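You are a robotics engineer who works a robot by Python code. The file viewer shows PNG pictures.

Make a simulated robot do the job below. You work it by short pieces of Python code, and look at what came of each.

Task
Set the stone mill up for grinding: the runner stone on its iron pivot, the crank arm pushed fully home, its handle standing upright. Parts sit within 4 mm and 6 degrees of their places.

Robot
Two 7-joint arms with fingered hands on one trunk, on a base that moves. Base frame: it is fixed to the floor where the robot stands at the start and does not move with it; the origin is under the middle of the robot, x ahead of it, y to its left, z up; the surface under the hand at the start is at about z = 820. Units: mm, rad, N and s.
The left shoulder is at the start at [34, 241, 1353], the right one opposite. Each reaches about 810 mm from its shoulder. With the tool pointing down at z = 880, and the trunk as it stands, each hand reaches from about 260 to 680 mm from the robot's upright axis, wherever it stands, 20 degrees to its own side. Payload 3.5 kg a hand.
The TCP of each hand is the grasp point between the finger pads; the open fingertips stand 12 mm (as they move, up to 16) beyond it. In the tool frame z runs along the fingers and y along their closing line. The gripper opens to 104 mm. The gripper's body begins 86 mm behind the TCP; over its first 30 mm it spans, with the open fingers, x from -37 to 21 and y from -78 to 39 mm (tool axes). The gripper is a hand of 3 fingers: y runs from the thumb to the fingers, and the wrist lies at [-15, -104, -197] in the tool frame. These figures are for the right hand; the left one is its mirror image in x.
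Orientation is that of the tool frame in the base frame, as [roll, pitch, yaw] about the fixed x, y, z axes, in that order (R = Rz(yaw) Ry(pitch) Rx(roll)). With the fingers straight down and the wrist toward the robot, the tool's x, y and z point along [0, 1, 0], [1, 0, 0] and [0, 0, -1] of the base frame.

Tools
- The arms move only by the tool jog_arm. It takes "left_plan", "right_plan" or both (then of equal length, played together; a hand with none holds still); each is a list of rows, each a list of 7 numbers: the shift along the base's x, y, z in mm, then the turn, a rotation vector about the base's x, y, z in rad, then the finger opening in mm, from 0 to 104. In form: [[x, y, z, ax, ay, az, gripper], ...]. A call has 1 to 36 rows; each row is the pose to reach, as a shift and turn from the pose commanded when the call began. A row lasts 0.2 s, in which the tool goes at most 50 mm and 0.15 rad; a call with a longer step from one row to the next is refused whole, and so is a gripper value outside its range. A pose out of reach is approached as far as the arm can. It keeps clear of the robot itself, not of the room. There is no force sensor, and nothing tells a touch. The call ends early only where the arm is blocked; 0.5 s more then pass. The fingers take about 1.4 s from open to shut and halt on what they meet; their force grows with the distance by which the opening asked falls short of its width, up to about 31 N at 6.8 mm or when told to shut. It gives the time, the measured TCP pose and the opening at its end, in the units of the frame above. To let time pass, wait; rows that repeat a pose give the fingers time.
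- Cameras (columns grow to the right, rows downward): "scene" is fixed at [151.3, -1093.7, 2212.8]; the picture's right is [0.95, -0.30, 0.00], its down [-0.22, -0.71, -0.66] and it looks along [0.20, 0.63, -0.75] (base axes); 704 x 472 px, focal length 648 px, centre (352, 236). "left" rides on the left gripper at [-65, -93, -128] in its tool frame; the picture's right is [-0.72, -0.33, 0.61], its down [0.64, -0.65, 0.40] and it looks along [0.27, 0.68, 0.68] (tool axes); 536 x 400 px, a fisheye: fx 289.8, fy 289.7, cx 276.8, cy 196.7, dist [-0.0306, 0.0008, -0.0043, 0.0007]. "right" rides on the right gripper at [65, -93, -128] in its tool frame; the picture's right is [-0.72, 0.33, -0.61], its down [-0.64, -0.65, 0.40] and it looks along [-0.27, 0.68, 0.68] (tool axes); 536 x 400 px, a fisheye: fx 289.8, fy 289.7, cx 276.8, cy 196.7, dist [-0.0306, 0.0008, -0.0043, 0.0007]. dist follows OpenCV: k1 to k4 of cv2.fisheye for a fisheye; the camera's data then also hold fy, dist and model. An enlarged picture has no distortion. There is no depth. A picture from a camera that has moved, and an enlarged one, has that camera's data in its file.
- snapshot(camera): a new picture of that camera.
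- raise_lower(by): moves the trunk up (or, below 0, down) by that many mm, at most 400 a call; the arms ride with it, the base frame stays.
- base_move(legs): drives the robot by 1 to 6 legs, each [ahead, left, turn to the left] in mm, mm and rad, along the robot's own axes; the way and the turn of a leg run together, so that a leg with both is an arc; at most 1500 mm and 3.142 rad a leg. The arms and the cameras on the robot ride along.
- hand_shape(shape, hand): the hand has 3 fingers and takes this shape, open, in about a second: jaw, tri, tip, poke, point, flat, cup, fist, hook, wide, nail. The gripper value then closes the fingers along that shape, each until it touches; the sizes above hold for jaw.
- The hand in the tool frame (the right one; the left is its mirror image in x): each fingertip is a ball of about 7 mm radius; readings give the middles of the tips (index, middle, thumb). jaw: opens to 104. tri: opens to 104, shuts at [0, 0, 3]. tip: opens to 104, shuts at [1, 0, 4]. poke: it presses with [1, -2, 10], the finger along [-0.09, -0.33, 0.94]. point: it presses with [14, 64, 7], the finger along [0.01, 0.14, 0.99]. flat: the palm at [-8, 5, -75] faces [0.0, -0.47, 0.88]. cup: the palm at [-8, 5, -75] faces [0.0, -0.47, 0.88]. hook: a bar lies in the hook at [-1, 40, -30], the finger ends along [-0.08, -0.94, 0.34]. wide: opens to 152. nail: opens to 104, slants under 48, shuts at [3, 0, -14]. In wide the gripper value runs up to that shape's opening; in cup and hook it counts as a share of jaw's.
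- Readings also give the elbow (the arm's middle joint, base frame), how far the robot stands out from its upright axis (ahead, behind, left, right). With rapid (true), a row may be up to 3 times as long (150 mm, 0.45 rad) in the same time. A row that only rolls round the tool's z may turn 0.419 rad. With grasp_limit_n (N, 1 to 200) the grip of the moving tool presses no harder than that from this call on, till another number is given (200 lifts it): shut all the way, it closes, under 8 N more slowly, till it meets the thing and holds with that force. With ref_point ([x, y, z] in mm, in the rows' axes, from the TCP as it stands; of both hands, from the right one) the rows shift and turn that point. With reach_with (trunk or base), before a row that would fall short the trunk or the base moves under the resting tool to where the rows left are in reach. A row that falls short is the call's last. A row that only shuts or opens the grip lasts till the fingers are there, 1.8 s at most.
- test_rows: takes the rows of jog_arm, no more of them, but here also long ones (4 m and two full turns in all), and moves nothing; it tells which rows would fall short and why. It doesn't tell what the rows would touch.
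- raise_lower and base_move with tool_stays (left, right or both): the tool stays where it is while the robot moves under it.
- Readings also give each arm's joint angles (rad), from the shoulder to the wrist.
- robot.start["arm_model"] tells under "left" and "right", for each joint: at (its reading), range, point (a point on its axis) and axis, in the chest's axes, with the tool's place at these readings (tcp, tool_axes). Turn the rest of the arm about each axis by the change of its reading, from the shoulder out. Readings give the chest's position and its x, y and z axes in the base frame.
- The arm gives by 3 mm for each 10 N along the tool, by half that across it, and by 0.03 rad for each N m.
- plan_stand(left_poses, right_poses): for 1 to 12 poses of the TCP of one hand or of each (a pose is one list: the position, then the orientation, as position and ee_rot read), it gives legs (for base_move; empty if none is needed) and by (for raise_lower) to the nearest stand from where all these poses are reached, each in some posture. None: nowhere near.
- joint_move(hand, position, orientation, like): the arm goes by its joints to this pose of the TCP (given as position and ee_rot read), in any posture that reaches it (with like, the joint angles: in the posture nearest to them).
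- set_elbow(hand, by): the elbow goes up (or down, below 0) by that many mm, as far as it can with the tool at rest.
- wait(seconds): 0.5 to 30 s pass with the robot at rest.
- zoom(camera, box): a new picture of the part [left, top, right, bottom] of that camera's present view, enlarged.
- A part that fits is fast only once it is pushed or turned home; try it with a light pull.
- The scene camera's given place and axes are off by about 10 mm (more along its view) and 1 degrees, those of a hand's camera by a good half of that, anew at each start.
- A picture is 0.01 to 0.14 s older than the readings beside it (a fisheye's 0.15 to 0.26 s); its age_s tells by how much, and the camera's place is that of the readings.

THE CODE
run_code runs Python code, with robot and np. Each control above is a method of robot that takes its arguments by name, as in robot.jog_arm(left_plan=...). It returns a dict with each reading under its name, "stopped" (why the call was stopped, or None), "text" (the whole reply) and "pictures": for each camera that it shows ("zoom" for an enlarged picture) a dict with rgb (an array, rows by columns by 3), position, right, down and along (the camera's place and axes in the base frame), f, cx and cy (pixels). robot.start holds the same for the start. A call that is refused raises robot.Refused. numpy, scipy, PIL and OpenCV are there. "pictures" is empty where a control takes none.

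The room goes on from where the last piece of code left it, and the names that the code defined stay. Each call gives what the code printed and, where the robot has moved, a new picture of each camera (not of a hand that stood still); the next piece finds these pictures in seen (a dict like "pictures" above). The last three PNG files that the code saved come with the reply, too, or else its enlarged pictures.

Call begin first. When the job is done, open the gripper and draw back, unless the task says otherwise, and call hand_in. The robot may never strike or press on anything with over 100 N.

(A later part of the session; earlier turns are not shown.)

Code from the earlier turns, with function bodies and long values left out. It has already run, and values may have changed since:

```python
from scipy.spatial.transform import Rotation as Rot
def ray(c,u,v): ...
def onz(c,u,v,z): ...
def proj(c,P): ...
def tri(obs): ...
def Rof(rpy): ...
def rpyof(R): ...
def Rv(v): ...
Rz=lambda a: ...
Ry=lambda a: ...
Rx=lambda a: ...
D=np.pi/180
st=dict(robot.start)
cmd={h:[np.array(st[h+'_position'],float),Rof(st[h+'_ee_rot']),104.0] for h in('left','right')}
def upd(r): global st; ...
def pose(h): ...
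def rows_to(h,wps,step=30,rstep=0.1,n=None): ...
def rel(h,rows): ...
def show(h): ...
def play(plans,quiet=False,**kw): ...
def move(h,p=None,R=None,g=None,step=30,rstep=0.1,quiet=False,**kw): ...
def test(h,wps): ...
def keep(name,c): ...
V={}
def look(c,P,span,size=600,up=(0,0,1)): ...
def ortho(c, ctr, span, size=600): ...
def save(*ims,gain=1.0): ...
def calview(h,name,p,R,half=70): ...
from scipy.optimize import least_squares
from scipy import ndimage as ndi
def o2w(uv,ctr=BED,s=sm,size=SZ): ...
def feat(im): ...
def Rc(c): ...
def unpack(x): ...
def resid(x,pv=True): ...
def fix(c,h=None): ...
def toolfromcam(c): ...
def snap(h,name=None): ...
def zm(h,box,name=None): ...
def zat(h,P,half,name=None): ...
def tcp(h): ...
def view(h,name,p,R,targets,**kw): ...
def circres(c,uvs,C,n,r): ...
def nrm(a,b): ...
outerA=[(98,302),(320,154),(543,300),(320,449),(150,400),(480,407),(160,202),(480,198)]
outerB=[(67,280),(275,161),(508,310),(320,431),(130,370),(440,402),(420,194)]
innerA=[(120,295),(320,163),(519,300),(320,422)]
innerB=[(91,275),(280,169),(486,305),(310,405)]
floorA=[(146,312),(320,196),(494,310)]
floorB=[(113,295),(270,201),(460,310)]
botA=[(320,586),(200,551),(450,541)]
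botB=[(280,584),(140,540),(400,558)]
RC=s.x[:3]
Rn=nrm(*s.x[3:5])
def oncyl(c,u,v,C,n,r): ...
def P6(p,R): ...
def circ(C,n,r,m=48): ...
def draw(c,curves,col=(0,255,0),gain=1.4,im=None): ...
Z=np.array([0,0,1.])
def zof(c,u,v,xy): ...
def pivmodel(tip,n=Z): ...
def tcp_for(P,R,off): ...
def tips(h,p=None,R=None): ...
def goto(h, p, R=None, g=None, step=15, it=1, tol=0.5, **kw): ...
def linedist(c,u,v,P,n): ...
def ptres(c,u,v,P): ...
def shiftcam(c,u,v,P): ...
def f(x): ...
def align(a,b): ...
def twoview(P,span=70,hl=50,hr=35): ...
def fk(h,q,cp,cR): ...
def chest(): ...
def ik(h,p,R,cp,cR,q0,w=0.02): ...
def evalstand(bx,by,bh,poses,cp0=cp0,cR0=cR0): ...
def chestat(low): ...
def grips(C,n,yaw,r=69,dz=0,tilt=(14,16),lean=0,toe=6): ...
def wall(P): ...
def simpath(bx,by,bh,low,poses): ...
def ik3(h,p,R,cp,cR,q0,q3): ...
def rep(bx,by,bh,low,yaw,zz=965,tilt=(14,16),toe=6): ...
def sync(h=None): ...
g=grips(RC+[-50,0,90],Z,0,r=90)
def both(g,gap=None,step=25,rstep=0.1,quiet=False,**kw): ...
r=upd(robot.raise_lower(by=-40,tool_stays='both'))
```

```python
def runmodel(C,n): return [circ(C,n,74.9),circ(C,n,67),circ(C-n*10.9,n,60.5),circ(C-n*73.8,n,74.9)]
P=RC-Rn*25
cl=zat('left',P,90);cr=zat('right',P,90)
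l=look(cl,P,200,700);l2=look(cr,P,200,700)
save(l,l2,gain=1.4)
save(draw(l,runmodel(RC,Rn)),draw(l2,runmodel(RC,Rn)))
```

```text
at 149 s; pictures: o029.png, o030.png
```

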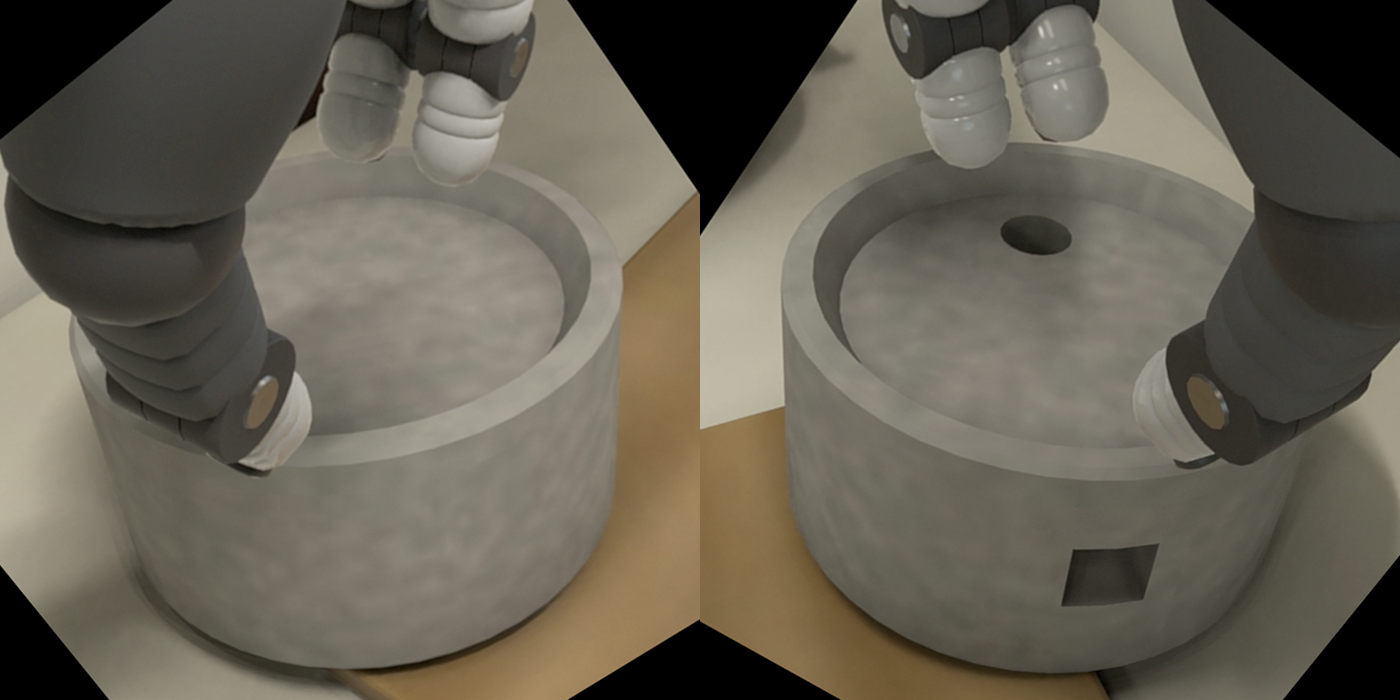

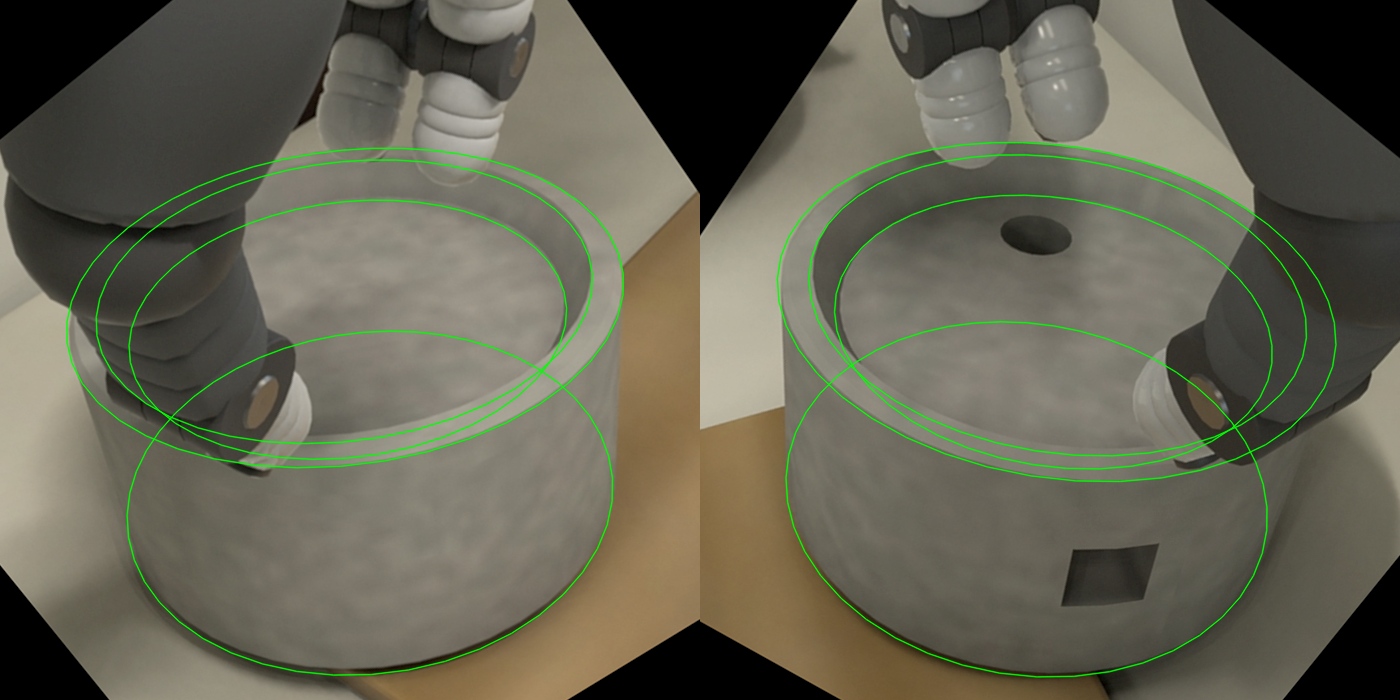

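```python
A,B=V['r11runL'],V['r12runL']
V['lrun']=l;V['rrun']=l2
obsr={'o':[(A,outerA[:4]),(B,outerB[:4]),(l,[(622,285),(310,466),(450,448),(560,390),(500,165),(69,325)]),(l2,[(81,285),(320,143),(420,480),(250,456),(130,386),(500,185)])],
'i':[(A,innerA),(B,innerB),(l,[(591,270),(330,435),(450,412),(530,370),(500,172)]),(l2,[(112,270),(330,153),(400,449),(250,422),(160,365)])],
'f':[(A,floorA),(B,floorB),(l,[(564,305),(380,196),(480,215),(280,208)]),(l2,[(139,300),(330,196),(200,222),(450,220)])],
'b':[(A,botA),(B,botB),(l,[(340,668),(500,630),(230,650)]),(l2,[(350,672),(200,636),(470,645)])]}
def f(x):
    C=x[:3];n=nrm(x[3],x[4]);ro,ri,di,rf,df,H=x[5:];o=[]
    for k,(r_,d_) in dict(o=(ro,0),i=(ri,di),f=(rf,df),b=(ro,H)).items():
        for c,uv in obsr[k]: o+=circres(c,uv,C-n*d_,n,r_)
    return o
s=least_squares(f,[*RC,.13,-.02,75,67,0,62,11,74],loss='soft_l1',f_scale=0.7);print(s.x,np.round(s.fun,1))
RC=s.x[:3];Rn=nrm(*s.x[3:5]);RO,RI,DI,RF,DF,RH=s.x[5:]
def runmodel(C,n): return [circ(C,n,RO),circ(C-n*DI,n,RI),circ(C-n*DF,n,RF),circ(C-n*RH,n,RO)]
sk=[oncyl(l2,u,v,RC,Rn,RO) for u,v in[(373,550),(459,544),(444,600),(361,606)]]
for p in sk: print(p,(p-RC)@Rn,np.arctan2(*(align(Rn,Z)@(p-RC))[1::-1])/D)
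print(np.linalg.norm(sk[0]-sk[1]),np.linalg.norm(sk[1]-sk[2]))
save(draw(l,runmodel(RC,Rn)),draw(l2,runmodel(RC,Rn)))
```

```text
[ 681.341 -102.772  901.86     0.132   -0.022   74.785   66.504   -1.66    60.038    9.834   71.879] [ 0.1 -0.4  0.4  0.8  0.   0.4 -0.3  0.4 -0.3 -0.7  0.8  0.1 -1.  -0.3 -0.9  0.8 -0.5 -0.  -0.2  0.1  0.8 -1.2  1.   0.7  0.6 -0.5  0.2  0.1  0.1
 -0.6 -0.2 -0.3  1.4 -0.4 -0.2 -0.3  0.1 -0.7  0.3 -0.9  0.3  0.3  0.3  0.5 -0.3  1.2 -0.4  2.1 -0.7 -0.8 -0.8 -0.1  1.6  1.1 -0.7  0.4  0.6  1.4
 -0.7 -1.2  0.7 -0.5 -0.2 -1.1]
[ 643.416 -168.328  882.482] -22.771090225661283 -118.03612023944626
[ 663.033 -175.484  879.258] -23.242965457010204 -101.79776988240825
[ 660.475 -175.075  858.186] -44.47224979109406 -101.62165998602678
[ 640.606 -167.838  861.843] -43.60605338605716 -118.10622612973583
21.12954072136056 21.230528784718757
at 149 s; pictures: o031.png
```

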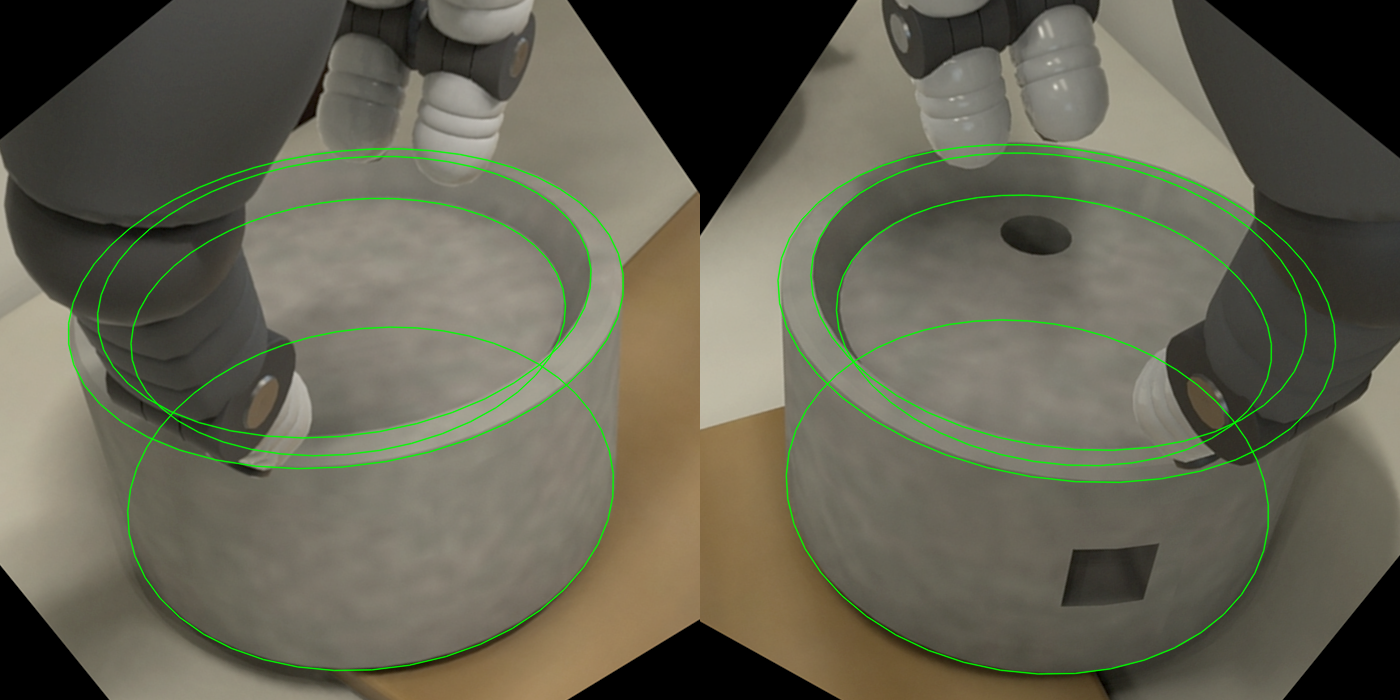

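```python
g=grips(RC,Rn,0,r=69.5,dz=30)
r=both(g,34,step=15,rstep=0.05)
g=grips(RC,Rn,0,r=69.5,dz=8)
r=both(g,34,step=6)
upd(robot.wait(seconds=0.5))
def rimview(C,n,yaw=0,span=80):
    u=(align(Z,n)@Rz(yaw*D))[:,1];ims=[]
    for h,sg in(('left',1),('right',-1)):
        P=C+sg*68*u;c=zat(h,P,55);l=look(c,P,span);T=tips(h)
        p,R=tcp(h)
        Rs=align(Z,n)@Rz(yaw*D)
        print(h,'tcp in stone',Rs.T@(p-C),'cmd',Rs.T@(cmd[h][0]-C),'tips',[(round(float(np.hypot(*(Rs.T@(t-C))[:2])),1),round(float((t-C)@n),1)) for t in T],'gap',st[h+'_finger_gap'])
        ims.append(draw(l,runmodel(C,n)[:3]+[t[None] for t in T]))
    return ims
save(*rimview(RC,Rn))
```

```text
left pos [685.8 -32.2 933.8] err [0.43  1.731 0.716] roterr [ 0.091 -0.073 -0.182] gap 32.5 q [1.777, -0.037, -0.693, 0.621, 1.504, -1.508, -0.838] elb [456.5, 208.9, 1019.2]
right pos [ 683.7 -173.2  930.7] err [-1.474 -0.301  0.594] roterr [-0.025 -0.052  0.21 ] gap 33.9 q [1.829, 0.511, -1.136, 0.784, 2.149, -1.545, -1.073] elb [431.7, -363.9, 1028.6]
left pos [682.8 -32.3 910.6] err [ 0.313  1.159 -0.679] roterr [ 0.21  -0.117 -0.025] gap 32.5 q [1.707, -0.01, -0.698, 0.707, 1.489, -1.485, -0.82] elb [460.1, 216.8, 996.1]
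right pos [ 681.7 -171.9  908. ] err [-0.591  0.527 -0.3  ] roterr [-0.2   -0.091  0.118] gap 34.0 q [1.775, 0.532, -1.129, 0.84, 2.136, -1.504, -1.077] elb [429.1, -371.0, 1009.9]
left tcp in stone [ 0.048 71.191  7.679] cmd [-0.  69.5  8. ] tips [(46.7, 9.2), (49.6, 9.9), (94.4, -2.2)] gap 32.5
right tcp in stone [ -0.392 -68.655   6.223] cmd [ -0.  -69.5   8. ] tips [(44.5, 8.7), (46.8, 8.8), (91.7, -4.0)] gap 34.0
at 152 s; pictures: scene, right, left, o032.png
```

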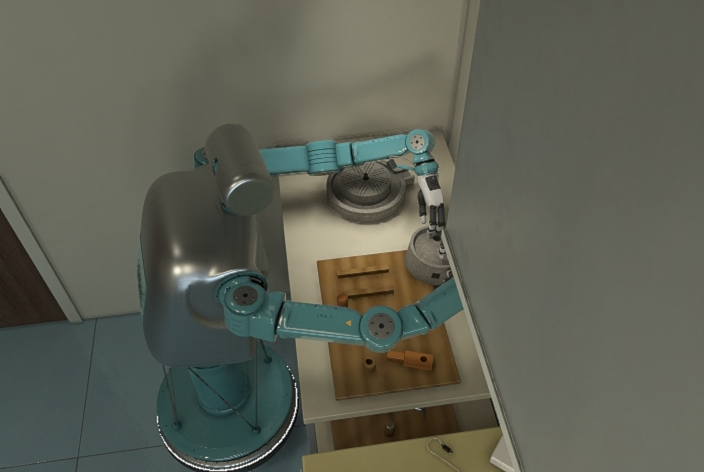

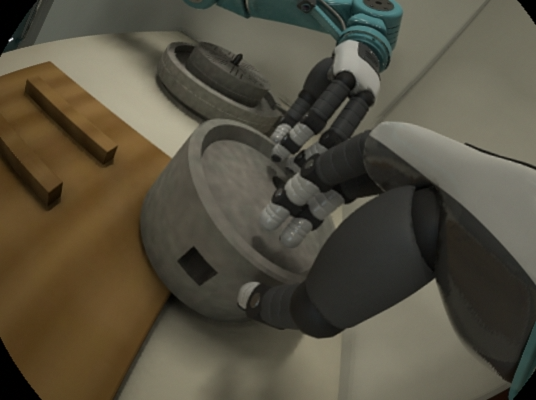

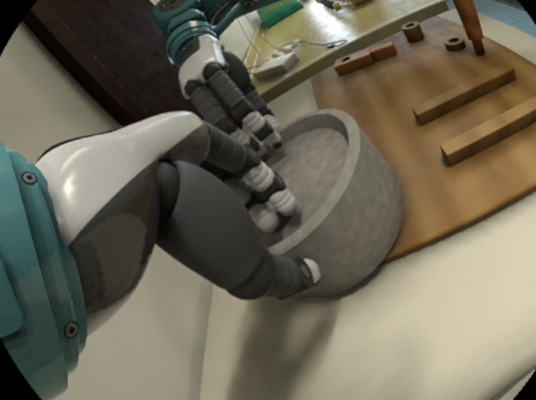

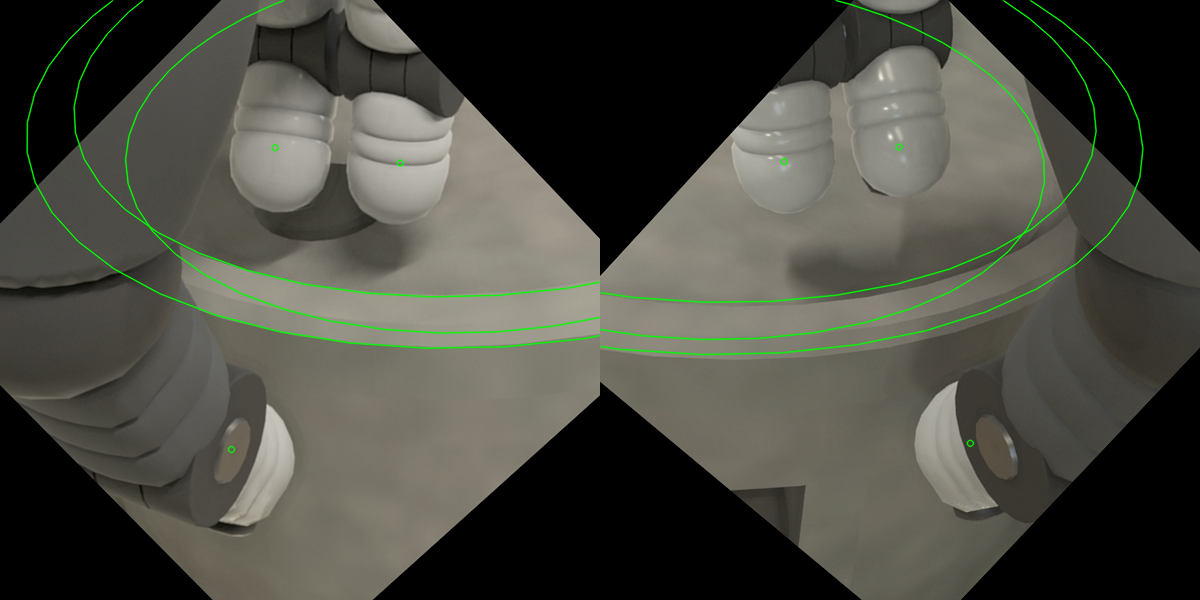

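```python
g=grips(RC,Rn,0,r=69.5,dz=-2.3)
u=align(Z,Rn)[:,1]
g['left']=(g['left'][0]-1.2*u,g['left'][1]);g['right']=(g['right'][0]-0.3*u+0.7*Rn,g['right'][1])
r=both(g,34,step=3)
r=both(g,20,grasp_limit_n=200)
upd(robot.wait(seconds=0.5))
save(*rimview(RC,Rn))
r=both(g,0,grasp_limit_n=200)
upd(robot.wait(seconds=1.0))
save(*rimview(RC,Rn))
print(st['left_fingertips'],st['right_fingertips'])
```

```text
left pos [682.  -33.6 900.2] err [ 0.864  0.838 -0.844] roterr [ 0.052 -0.25  -0.117] gap 32.9 q [1.684, -0.009, -0.7, 0.721, 1.484, -1.473, -0.826] elb [455.1, 219.3, 990.2]
right pos [ 681.5 -171.9  897. ] err [ 0.467  0.621 -1.779] roterr [-0.2   -0.091  0.118] gap 34.0 q [1.754, 0.536, -1.126, 0.843, 2.131, -1.496, -1.093] elb [425.7, -371.5, 1005.0]
left pos [682.6 -32.6 902.9] err [1.464 1.838 1.856] roterr [-0.135 -0.097  0.019] gap 18.2 q [1.688, -0.009, -0.698, 0.716, 1.485, -1.473, -0.827] elb [455.7, 216.2, 993.9]
right pos [ 680.9 -173.6  899.4] err [-0.133 -1.079  0.621] roterr [-0.043 -0.223  0.038] gap 16.3 q [1.756, 0.538, -1.124, 0.841, 2.133, -1.497, -1.093] elb [427.5, -372.4, 1008.4]
left tcp in stone [ 1.127 68.696 -0.464] cmd [ 0.  68.3 -2.3] tips [(55.7, -0.6), (55.4, -0.8), (81.8, -5.5)] gap 16.5
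right tcp in stone [  0.693 -70.351  -0.223] cmd [  0.  -69.8  -1.6] tips [(58.3, -1.6), (58.2, -0.5), (84.0, -5.3)] gap 14.2
left pos [683.2 -36.  904.7] err [ 2.064 -1.562  3.656] roterr [-0.42  -0.646  0.061] gap 11.8 q [1.689, -0.009, -0.696, 0.719, 1.485, -1.47, -0.827] elb [456.2, 218.9, 995.7]
right pos [ 681.1 -174.   900.4] err [ 0.067 -1.479  1.621] roterr [ 0.189 -0.189  0.122] gap 12.5 q [1.756, 0.538, -1.122, 0.843, 2.133, -1.494, -1.091] elb [427.8, -372.2, 1007.4]
left tcp in stone [ 0.941 69.744  1.497] cmd [ 0.  68.3 -2.3] tips [(59.3, 2.3), (58.6, 0.6), (77.0, -2.8)] gap 7.6
right tcp in stone [ -0.209 -69.253  -0.018] cmd [  0.  -69.8  -1.6] tips [(59.3, 0.0), (59.7, 0.2), (79.9, -4.8)] gap 10.1
[[-9.1, 9.9, 1.6], [3.7, 11.3, 3.8], [0.6, -8.1, 2.4]] [[6.6, 9.2, 2.6], [-8.6, 10.9, 3.0], [-0.4, -11.6, 1.6]]
at 157 s; pictures: scene, right, left, o033.png, o034.png
```

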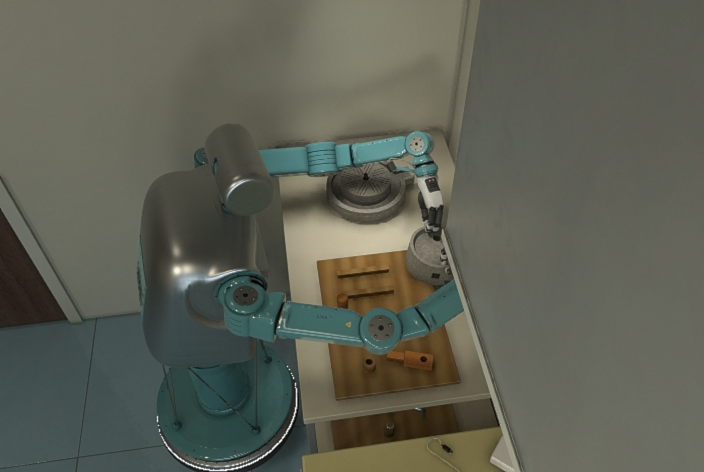

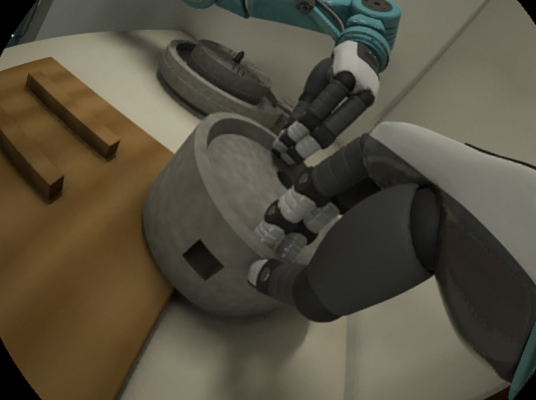

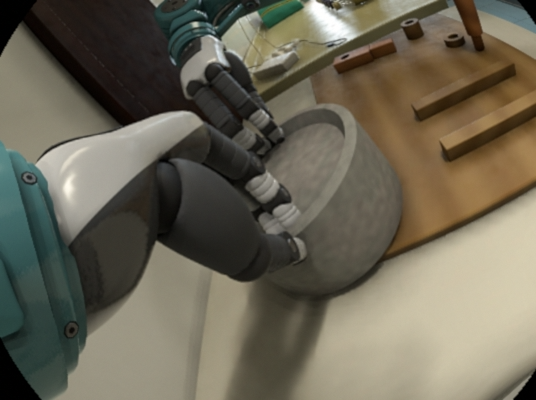

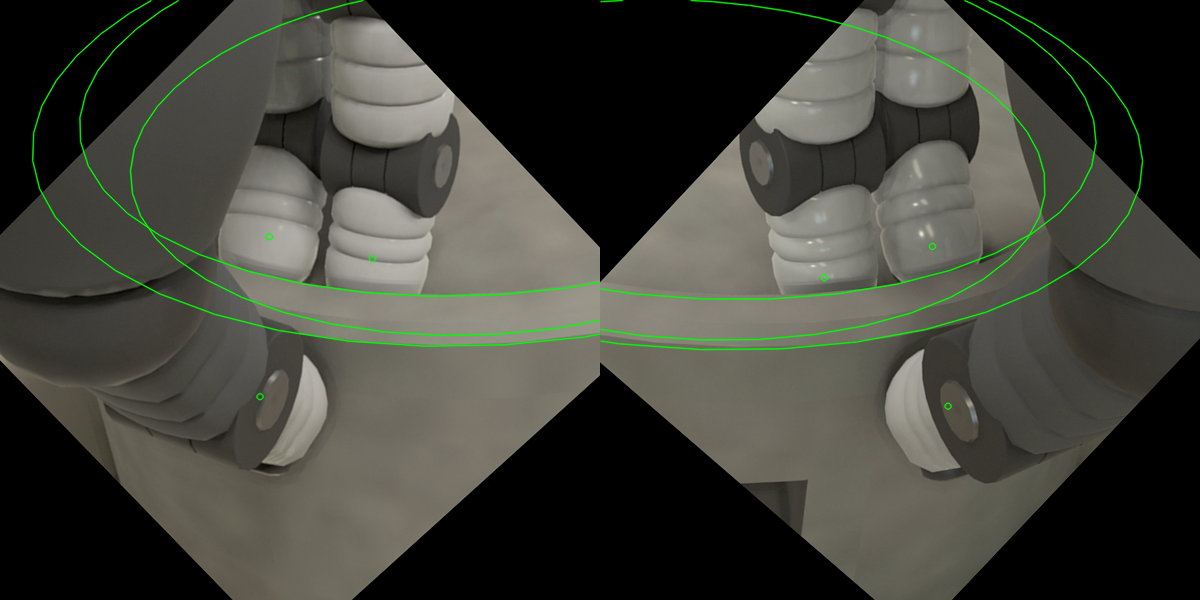

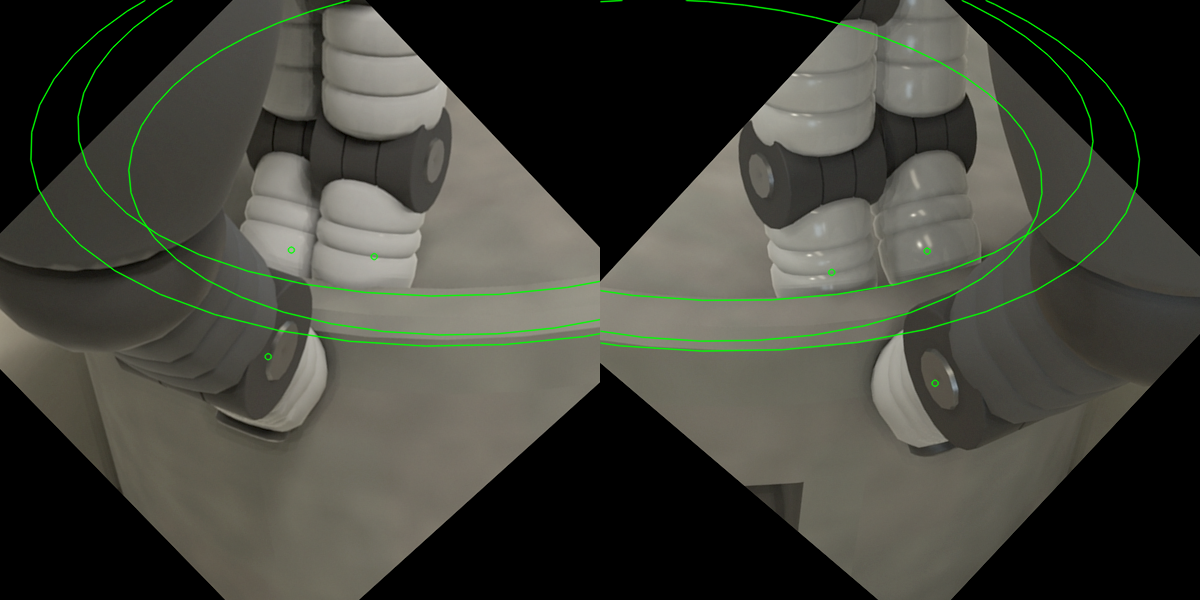

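```python
for i in range(3):
    upd(robot.wait(seconds=1.0))
    print(st['left_finger_gap'],st['left_fingertips'],st['left_position'],'|',st['right_finger_gap'],st['right_fingertips'],st['right_position'])
save(*rimview(RC,Rn))
u=align(Z,Rn)[:,1]
c=zat('right',RC+68*u,40);c2=zat('left',RC-68*u,40)
save(look(c,RC+68*u,70),look(c2,RC-68*u,70),gain=1.5)
```

```text
8.0 [[-9.1, 9.9, 1.6], [7.0, 13.3, 3.8], [1.8, -8.0, 1.9]] [682.3, -31.5, 904.1] | 6.5 [[10.9, 6.8, 3.5], [-9.0, 10.1, 3.1], [-0.4, -11.6, 1.6]] [681.3, -171.9, 901.9]
7.4 [[-9.1, 9.9, 1.6], [7.3, 12.7, 3.3], [1.8, -8.0, 1.9]] [682.5, -31.6, 904.2] | 6.8 [[8.1, 6.8, 2.3], [-10.1, 10.3, 3.1], [-0.4, -11.6, 1.6]] [679.4, -171.7, 901.9]
7.5 [[-8.5, 8.7, 2.3], [7.7, 13.3, 4.4], [0.4, -8.4, 2.6]] [682.8, -32.2, 904.4] | 6.8 [[8.1, 6.8, 2.3], [-10.1, 10.3, 3.1], [-0.4, -11.6, 1.6]] [679.4, -171.7, 901.8]
left tcp in stone [ 1.966 70.585  2.841] cmd [ 0.  68.3 -2.3] tips [(61.1, 2.7), (58.5, 2.0), (78.1, -1.8)] gap 7.5
right tcp in stone [ -1.7   -70.132   1.589] cmd [  0.  -69.8  -1.6] tips [(62.9, 1.3), (61.1, 1.5), (80.8, -3.2)] gap 6.8
at 160 s; pictures: scene, right, o035.png, o036.png
```

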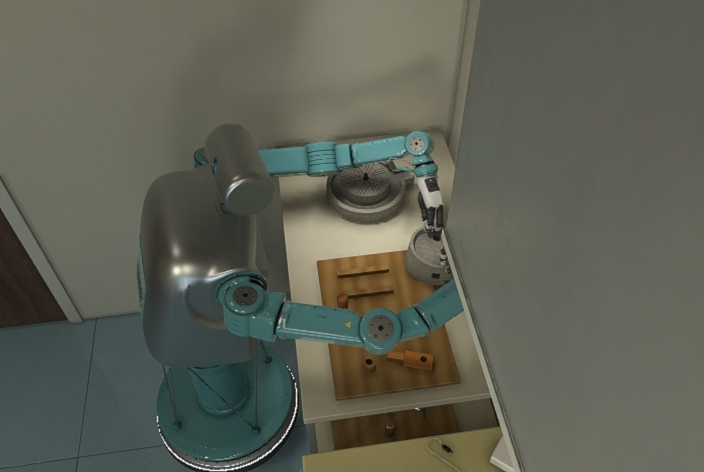

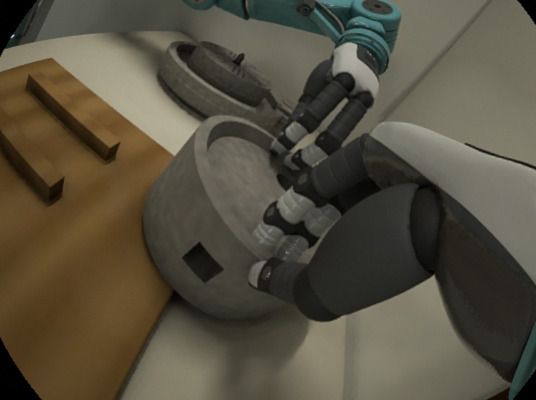

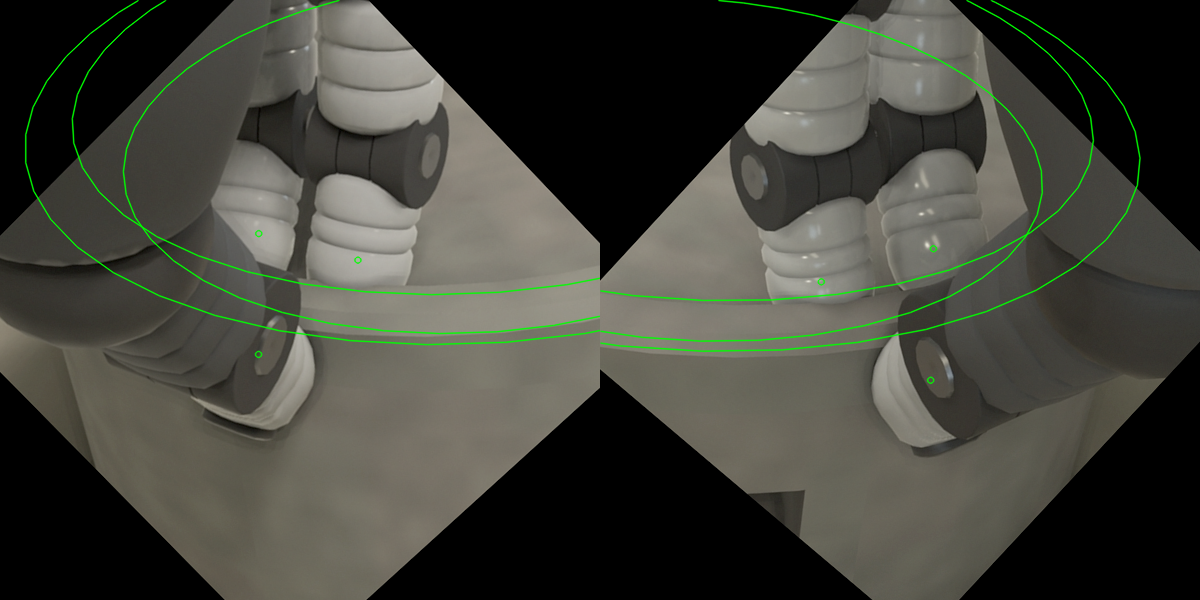

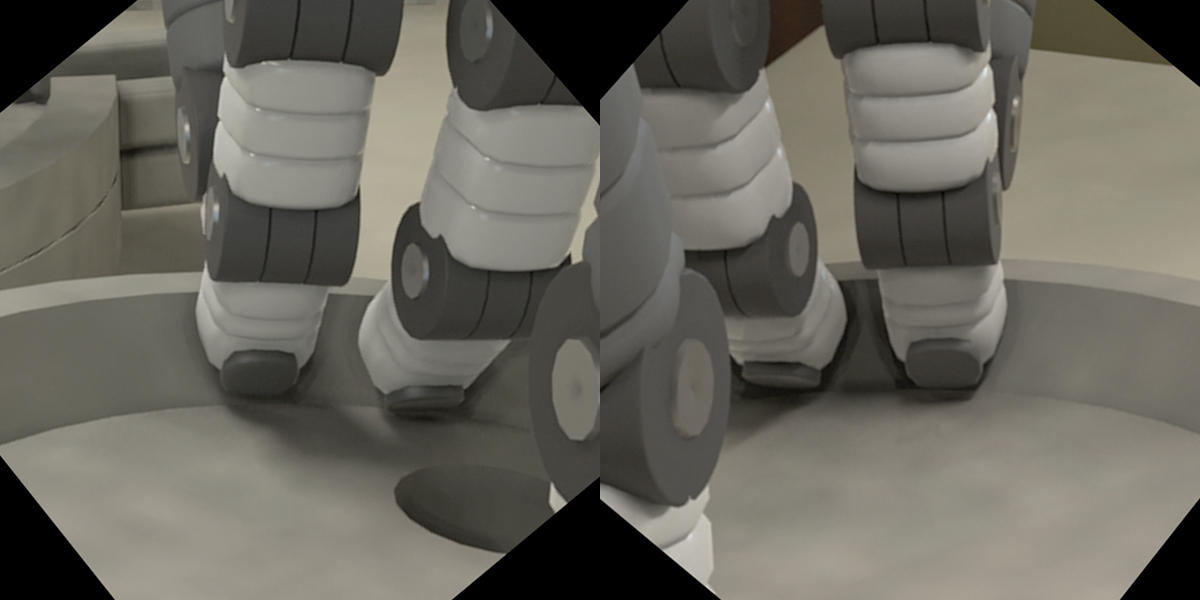

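```python
def shiftboth(d,step=2,**kw):
    return both({h:(cmd[h][0]+d,cmd[h][1]) for h in('left','right')},None,step=step,quiet=True,**kw)
def rep2():
    o=''
    for h in('left','right'):
        p,R=tcp(h);p=(p+pose(h)[0])/2;o+=f"{h} dev {np.round(p-cmd[h][0],1)} rot {np.round(Rot.from_matrix(R@cmd[h][1].T).as_rotvec()/D,1)} gap {st[h+'_finger_gap']} | "
    print(o)
rep2()
for i in range(3):
    shiftboth(Z*4,step=1.5);upd(robot.wait(seconds=0.5));rep2()
save(*rimview(RC,Rn))
```

```text
left dev [2.1 2.2 4.1] rot [-0.5 -0.6 -0.4] gap 7.5 | right dev [-1.5  0.2  3.2] rot [ 0.3 -0.2  0.3] gap 6.8 | 
left dev [1.1 1.5 0.6] rot [-0.3 -0.3 -0.6] gap 7.9 | right dev [-0.6  0.5 -0.4] rot [ 0.2 -0.2  0.2] gap 6.1 | 
left dev [ 1.5  1.6 -3.2] rot [ 0.1 -0.1 -0.4] gap 7.7 | right dev [ 0.3 -0.9 -3. ] rot [ 0.1 -0.1  0.3] gap 5.7 | 
left dev [ 0.3 -1.9  1.7] rot [-0.3 -0.2 -0. ] gap 0.0 | right dev [-0.2  1.3  0.6] rot [ 0.2 -0.4  0.1] gap 0.0 | 
left tcp in stone [-1.486 66.453 13.022] cmd [-1.572 68.557  9.594] tips [(56.8, 10.0), (70.3, 11.9), (64.2, 13.9)] gap 0.0
right tcp in stone [ -2.046 -68.748  10.027] cmd [ -1.572 -69.543  10.294] tips [(64.5, 8.2), (67.8, 7.3), (65.6, 10.5)] gap 0.0
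at 165 s; pictures: scene, right, left, o037.png
```

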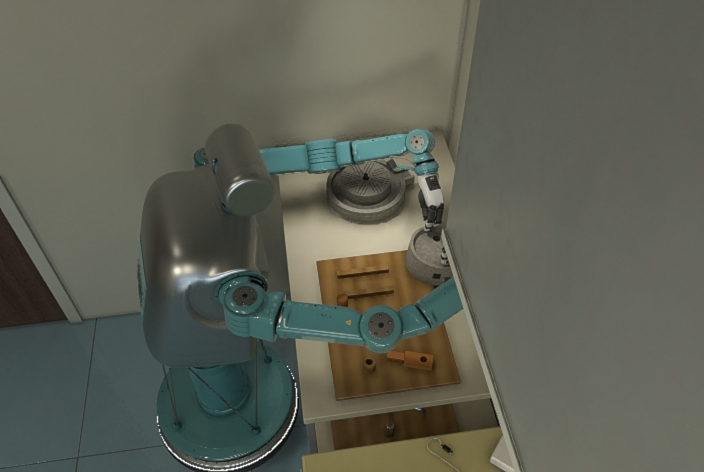

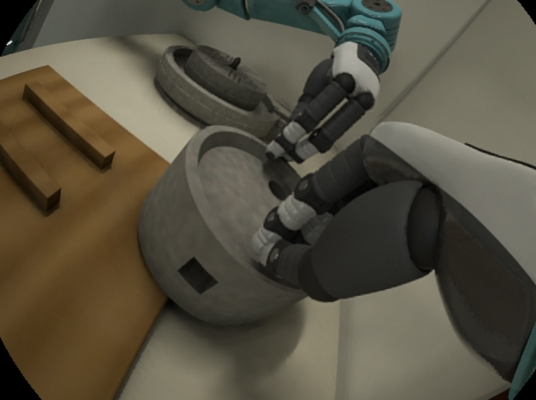

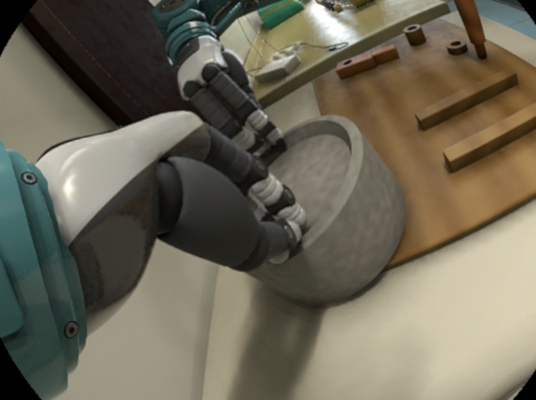

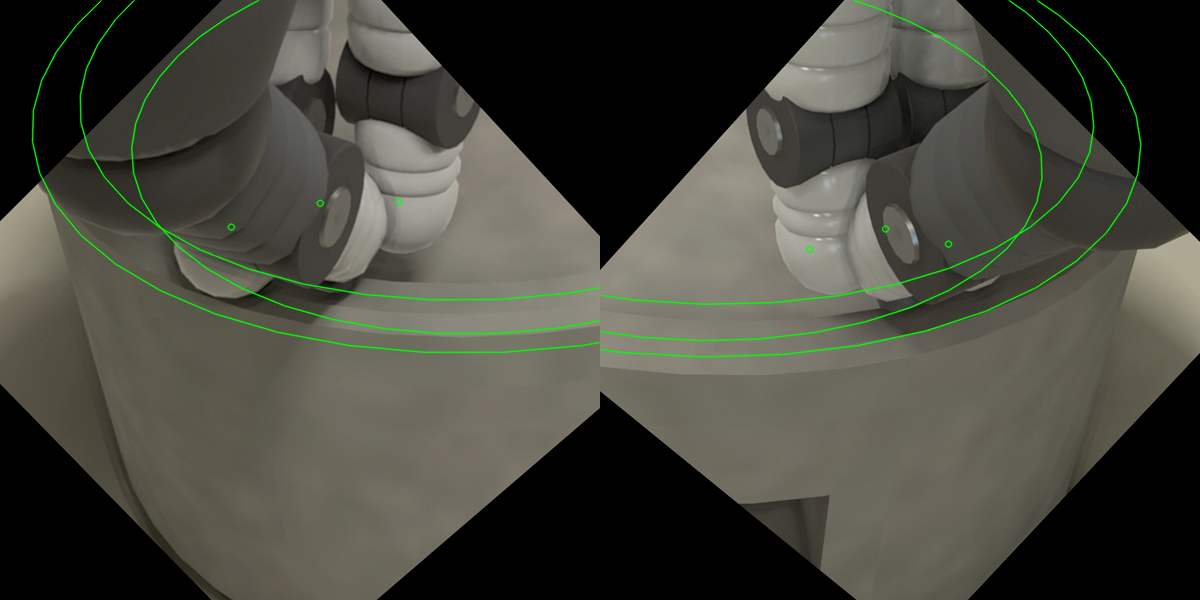

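```python
shiftboth(Z*15,step=5)
g=grips(RC+[-35,0,60],Z,0,r=95,tilt=(25,25))
both({h:(cmd[h][0],cmd[h][1]) for h in g},60)
both(g,90,step=15,rstep=0.05)
upd(robot.wait(seconds=0.6))
P=RC-Rn*25
cl=zat('left',P,100);cr=zat('right',P,100)
l=look(cl,P,200,700);l2=look(cr,P,200,700)
save(draw(l,runmodel(RC,Rn)),draw(l2,runmodel(RC,Rn)))
```

```text
left pos [681.4 -34.1 926.8] err [ 0.264  0.338 -1.244] roterr [ 0.04  -0.136 -0.06 ] gap 58.7 q [1.752, -0.003, -0.744, 0.698, 1.545, -1.484, -0.799] elb [457.9, 220.1, 1013.4]
right pos [ 681.6 -173.4  926.2] err [ 0.567 -0.879  0.421] roterr [-0.031 -0.109  0.152] gap 59.2 q [1.824, 0.536, -1.164, 0.826, 2.173, -1.517, -1.066] elb [428.3, -372.0, 1027.0]
left pos [648.4  -6.5 961.5] err [ 2.059  1.272 -0.36 ] roterr [0.372 0.154 0.016] gap 89.9 q [1.52, 0.234, -0.618, 1.302, 1.581, -1.372, -0.639] elb [441.6, 295.9, 945.2]
right pos [ 643.9 -198.9  961.9] err [-2.441 -1.128  0.04 ] roterr [0.021 0.055 0.007] gap 90.0 q [1.721, 0.801, -1.03, 1.223, 2.253, -1.374, -1.037] elb [383.2, -443.2, 1009.5]
at 170 s; pictures: scene, right, left, o038.png
```

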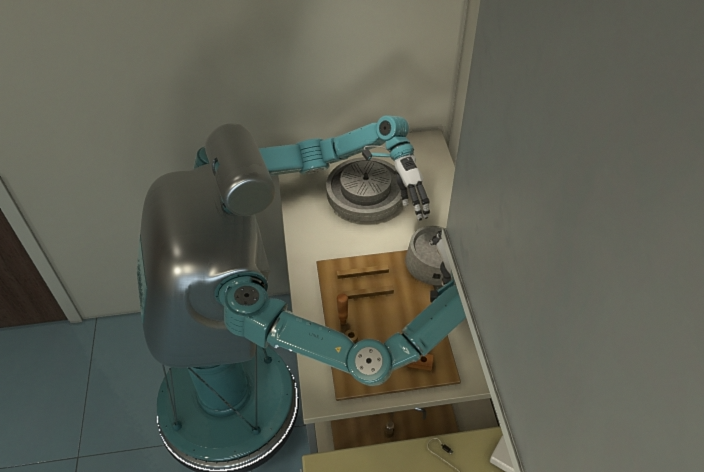

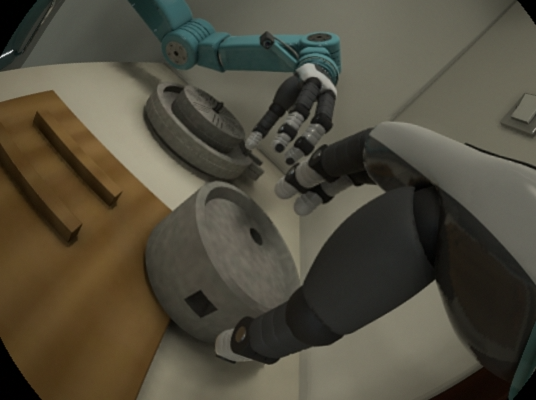

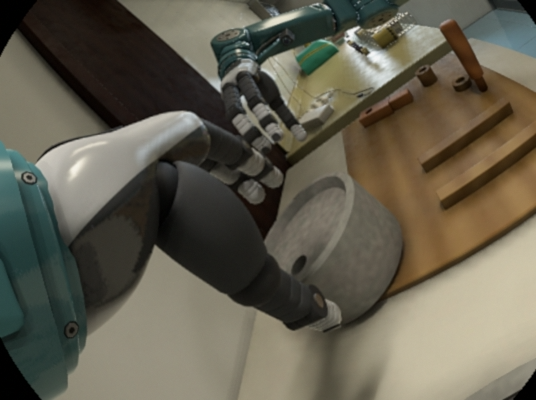

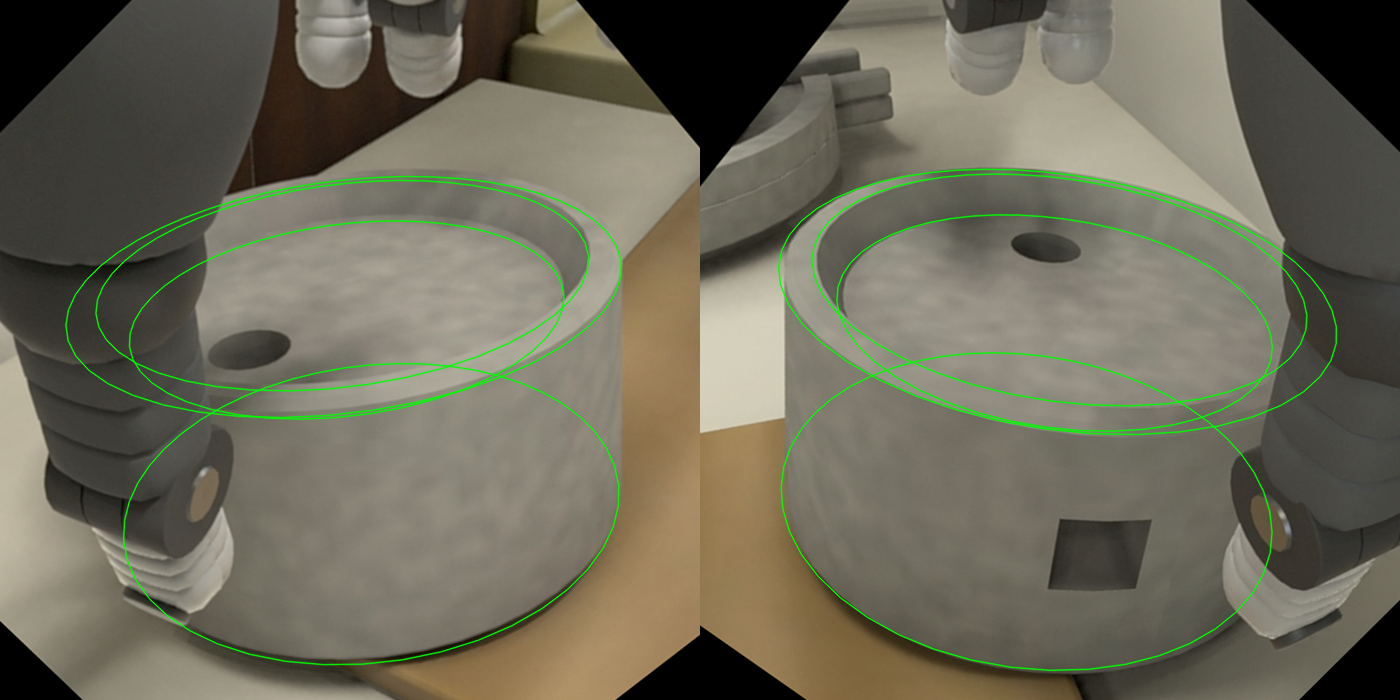

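```python
def edgepts(c,P,rng=8,minc=1.0):
    # P: Nx3 ordered curve pts; returns found pixel on normal
    g=ndi.gaussian_filter(c['rgb'].astype(float),(1.2,1.2,0));uv=proj(c,P);t=np.gradient(uv,axis=0);t/=np.linalg.norm(t,axis=1)[:,None]+1e-9;nn=np.c_[-t[:,1],t[:,0]]
    out=[];ss=np.arange(-rng,rng+.01,0.5);H,W=g.shape[:2]
    for i in range(len(uv)):
        if not(rng+4<uv[i,0]<W-rng-4 and rng+4<uv[i,1]<H-rng-4): out.append(None);continue
        prof=0
        for k in(-3,0,3):
            q=uv[i]+k*t[i]+ss[:,None]*nn[i]
            prof=prof+np.stack([ndi.map_coordinates(g[...,j],[q[:,1],q[:,0]],order=1) for j in range(3)],1)/3
        if prof.sum(1).min()<10: out.append(None);continue
        d=np.linalg.norm(np.gradient(prof,axis=0),axis=1)*2/np.sqrt(3)*np.exp(-(ss/rng)**2*0.7);j=np.argmax(d)
        out.append(uv[i]+ss[j]*nn[i] if(d[j]>minc and 0<j<len(ss)-1) else None)
    return out
def fitrun(cs,C,n,rngs=(12,7,4),bottom=True,fixn=False,verbose=True):
    for rng in rngs:
        ob=[]
        for c in cs:
            a=c['position']-C;a=a-n*(a@n);a/=np.linalg.norm(a)
            for key,(r_,d_) in dict(o=(RO,0),i=(RI,DI),f=(RF,DF),b=(RO,RH)).items():
                if key=='b' and not bottom: continue
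                P=circ(C-n*d_,n,r_,90);cs_=((P-(C-n*d_))@a)/r_
                for p,k,uv in zip(P,cs_,edgepts(c,P,rng if key in'ob' else min(rng,7))):
                    if uv is None or(key=='b' and k<0.45) or(key=='f' and k>-0.1) or (key=='i' and k<-0.5 and rng>5): continue
                    ob.append((c,uv,r_,d_,'c'))
            # side silhouettes
            dd=c['position']-C;dd=dd-n*(dd@n);th=np.arccos(RO/np.linalg.norm(dd))
            for sg in(1,-1):
                e=Rv(n*sg*th)@a;P=np.array([C+RO*e-n*t for t in np.linspace(5,RH-8,14)])
                for uv in edgepts(c,P,rng):
                    if uv is not None: ob.append((c,uv,RO,0,'s'))
        O_=np.array([ray(c,*uv)[0] for c,uv,*_ in ob]);Dr=np.array([ray(c,*uv)[1] for c,uv,*_ in ob]);rr=np.array([o[2] for o in ob]);dd=np.array([o[3] for o in ob]);sil=np.array([o[4]=='s' for o in ob])
        def f(x):
            C_=x[:3];n_=n if fixn else nrm(x[3],x[4]);Cc=C_-dd[:,None]*n_
            t=((Cc-O_)@n_)/(Dr@n_);p=O_+Dr*t[:,None];rad=p-Cc;rho=np.linalg.norm(rad,axis=1);tan=np.cross(n_,rad/rho[:,None])
            w=np.cross(tan,Dr);w/=np.linalg.norm(w,axis=1)[:,None];e=(rho-rr)*np.abs((rad/rho[:,None]*w).sum(1))
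            w2=np.cross(Dr,n_);w2/=np.linalg.norm(w2,axis=1)[:,None];e2=np.abs(((C_-O_)*w2).sum(1))-rr
            return np.where(sil,e2,e)
        s=least_squares(f,[*C,n[0]/n[2],n[1]/n[2]],loss='cauchy',f_scale=0.15*rng/2,x_scale=[1,1,1,.01,.01])
        C=s.x[:3];n=n if fixn else nrm(*s.x[3:5])
    if verbose: print('runner',C,n,'tilt',round(np.arccos(n[2])/D,2),'N',len(ob),'med',np.median(np.abs(s.fun)).round(2))
    return C,n
fitrun([V['lrun'],V['rrun']],RC,Rn)
fitrun([l],RC,Rn);fitrun([l2],RC,Rn)
RC,Rn=fitrun([l,l2],RC,Rn)
save(draw(l,runmodel(RC,Rn)),draw(l2,runmodel(RC,Rn)))
r=upd(robot.set_elbow(hand='left',by=45));show('left')
```

```text
runner [ 681.807 -102.907  902.352] [ 0.133 -0.02   0.991] tilt 7.72 N 428 med 0.14
runner [ 681.502 -103.199  903.466] [ 0.135 -0.016  0.991] tilt 7.8 N 200 med 0.11
runner [ 682.282 -104.835  902.451] [ 0.131 -0.026  0.991] tilt 7.7 N 213 med 0.11
runner [ 681.892 -104.808  902.666] [ 0.13  -0.018  0.991] tilt 7.55 N 412 med 0.2
left pos [648.6  -6.6 961. ] err [ 2.259  1.172 -0.86 ] roterr [ 0.18  -0.211  0.074] gap 89.9 q [1.689, 0.393, -0.991, 1.306, 1.899, -1.126, -0.686] elb [441.7, 334.4, 986.9]
at 171 s; pictures: scene, o039.png
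```

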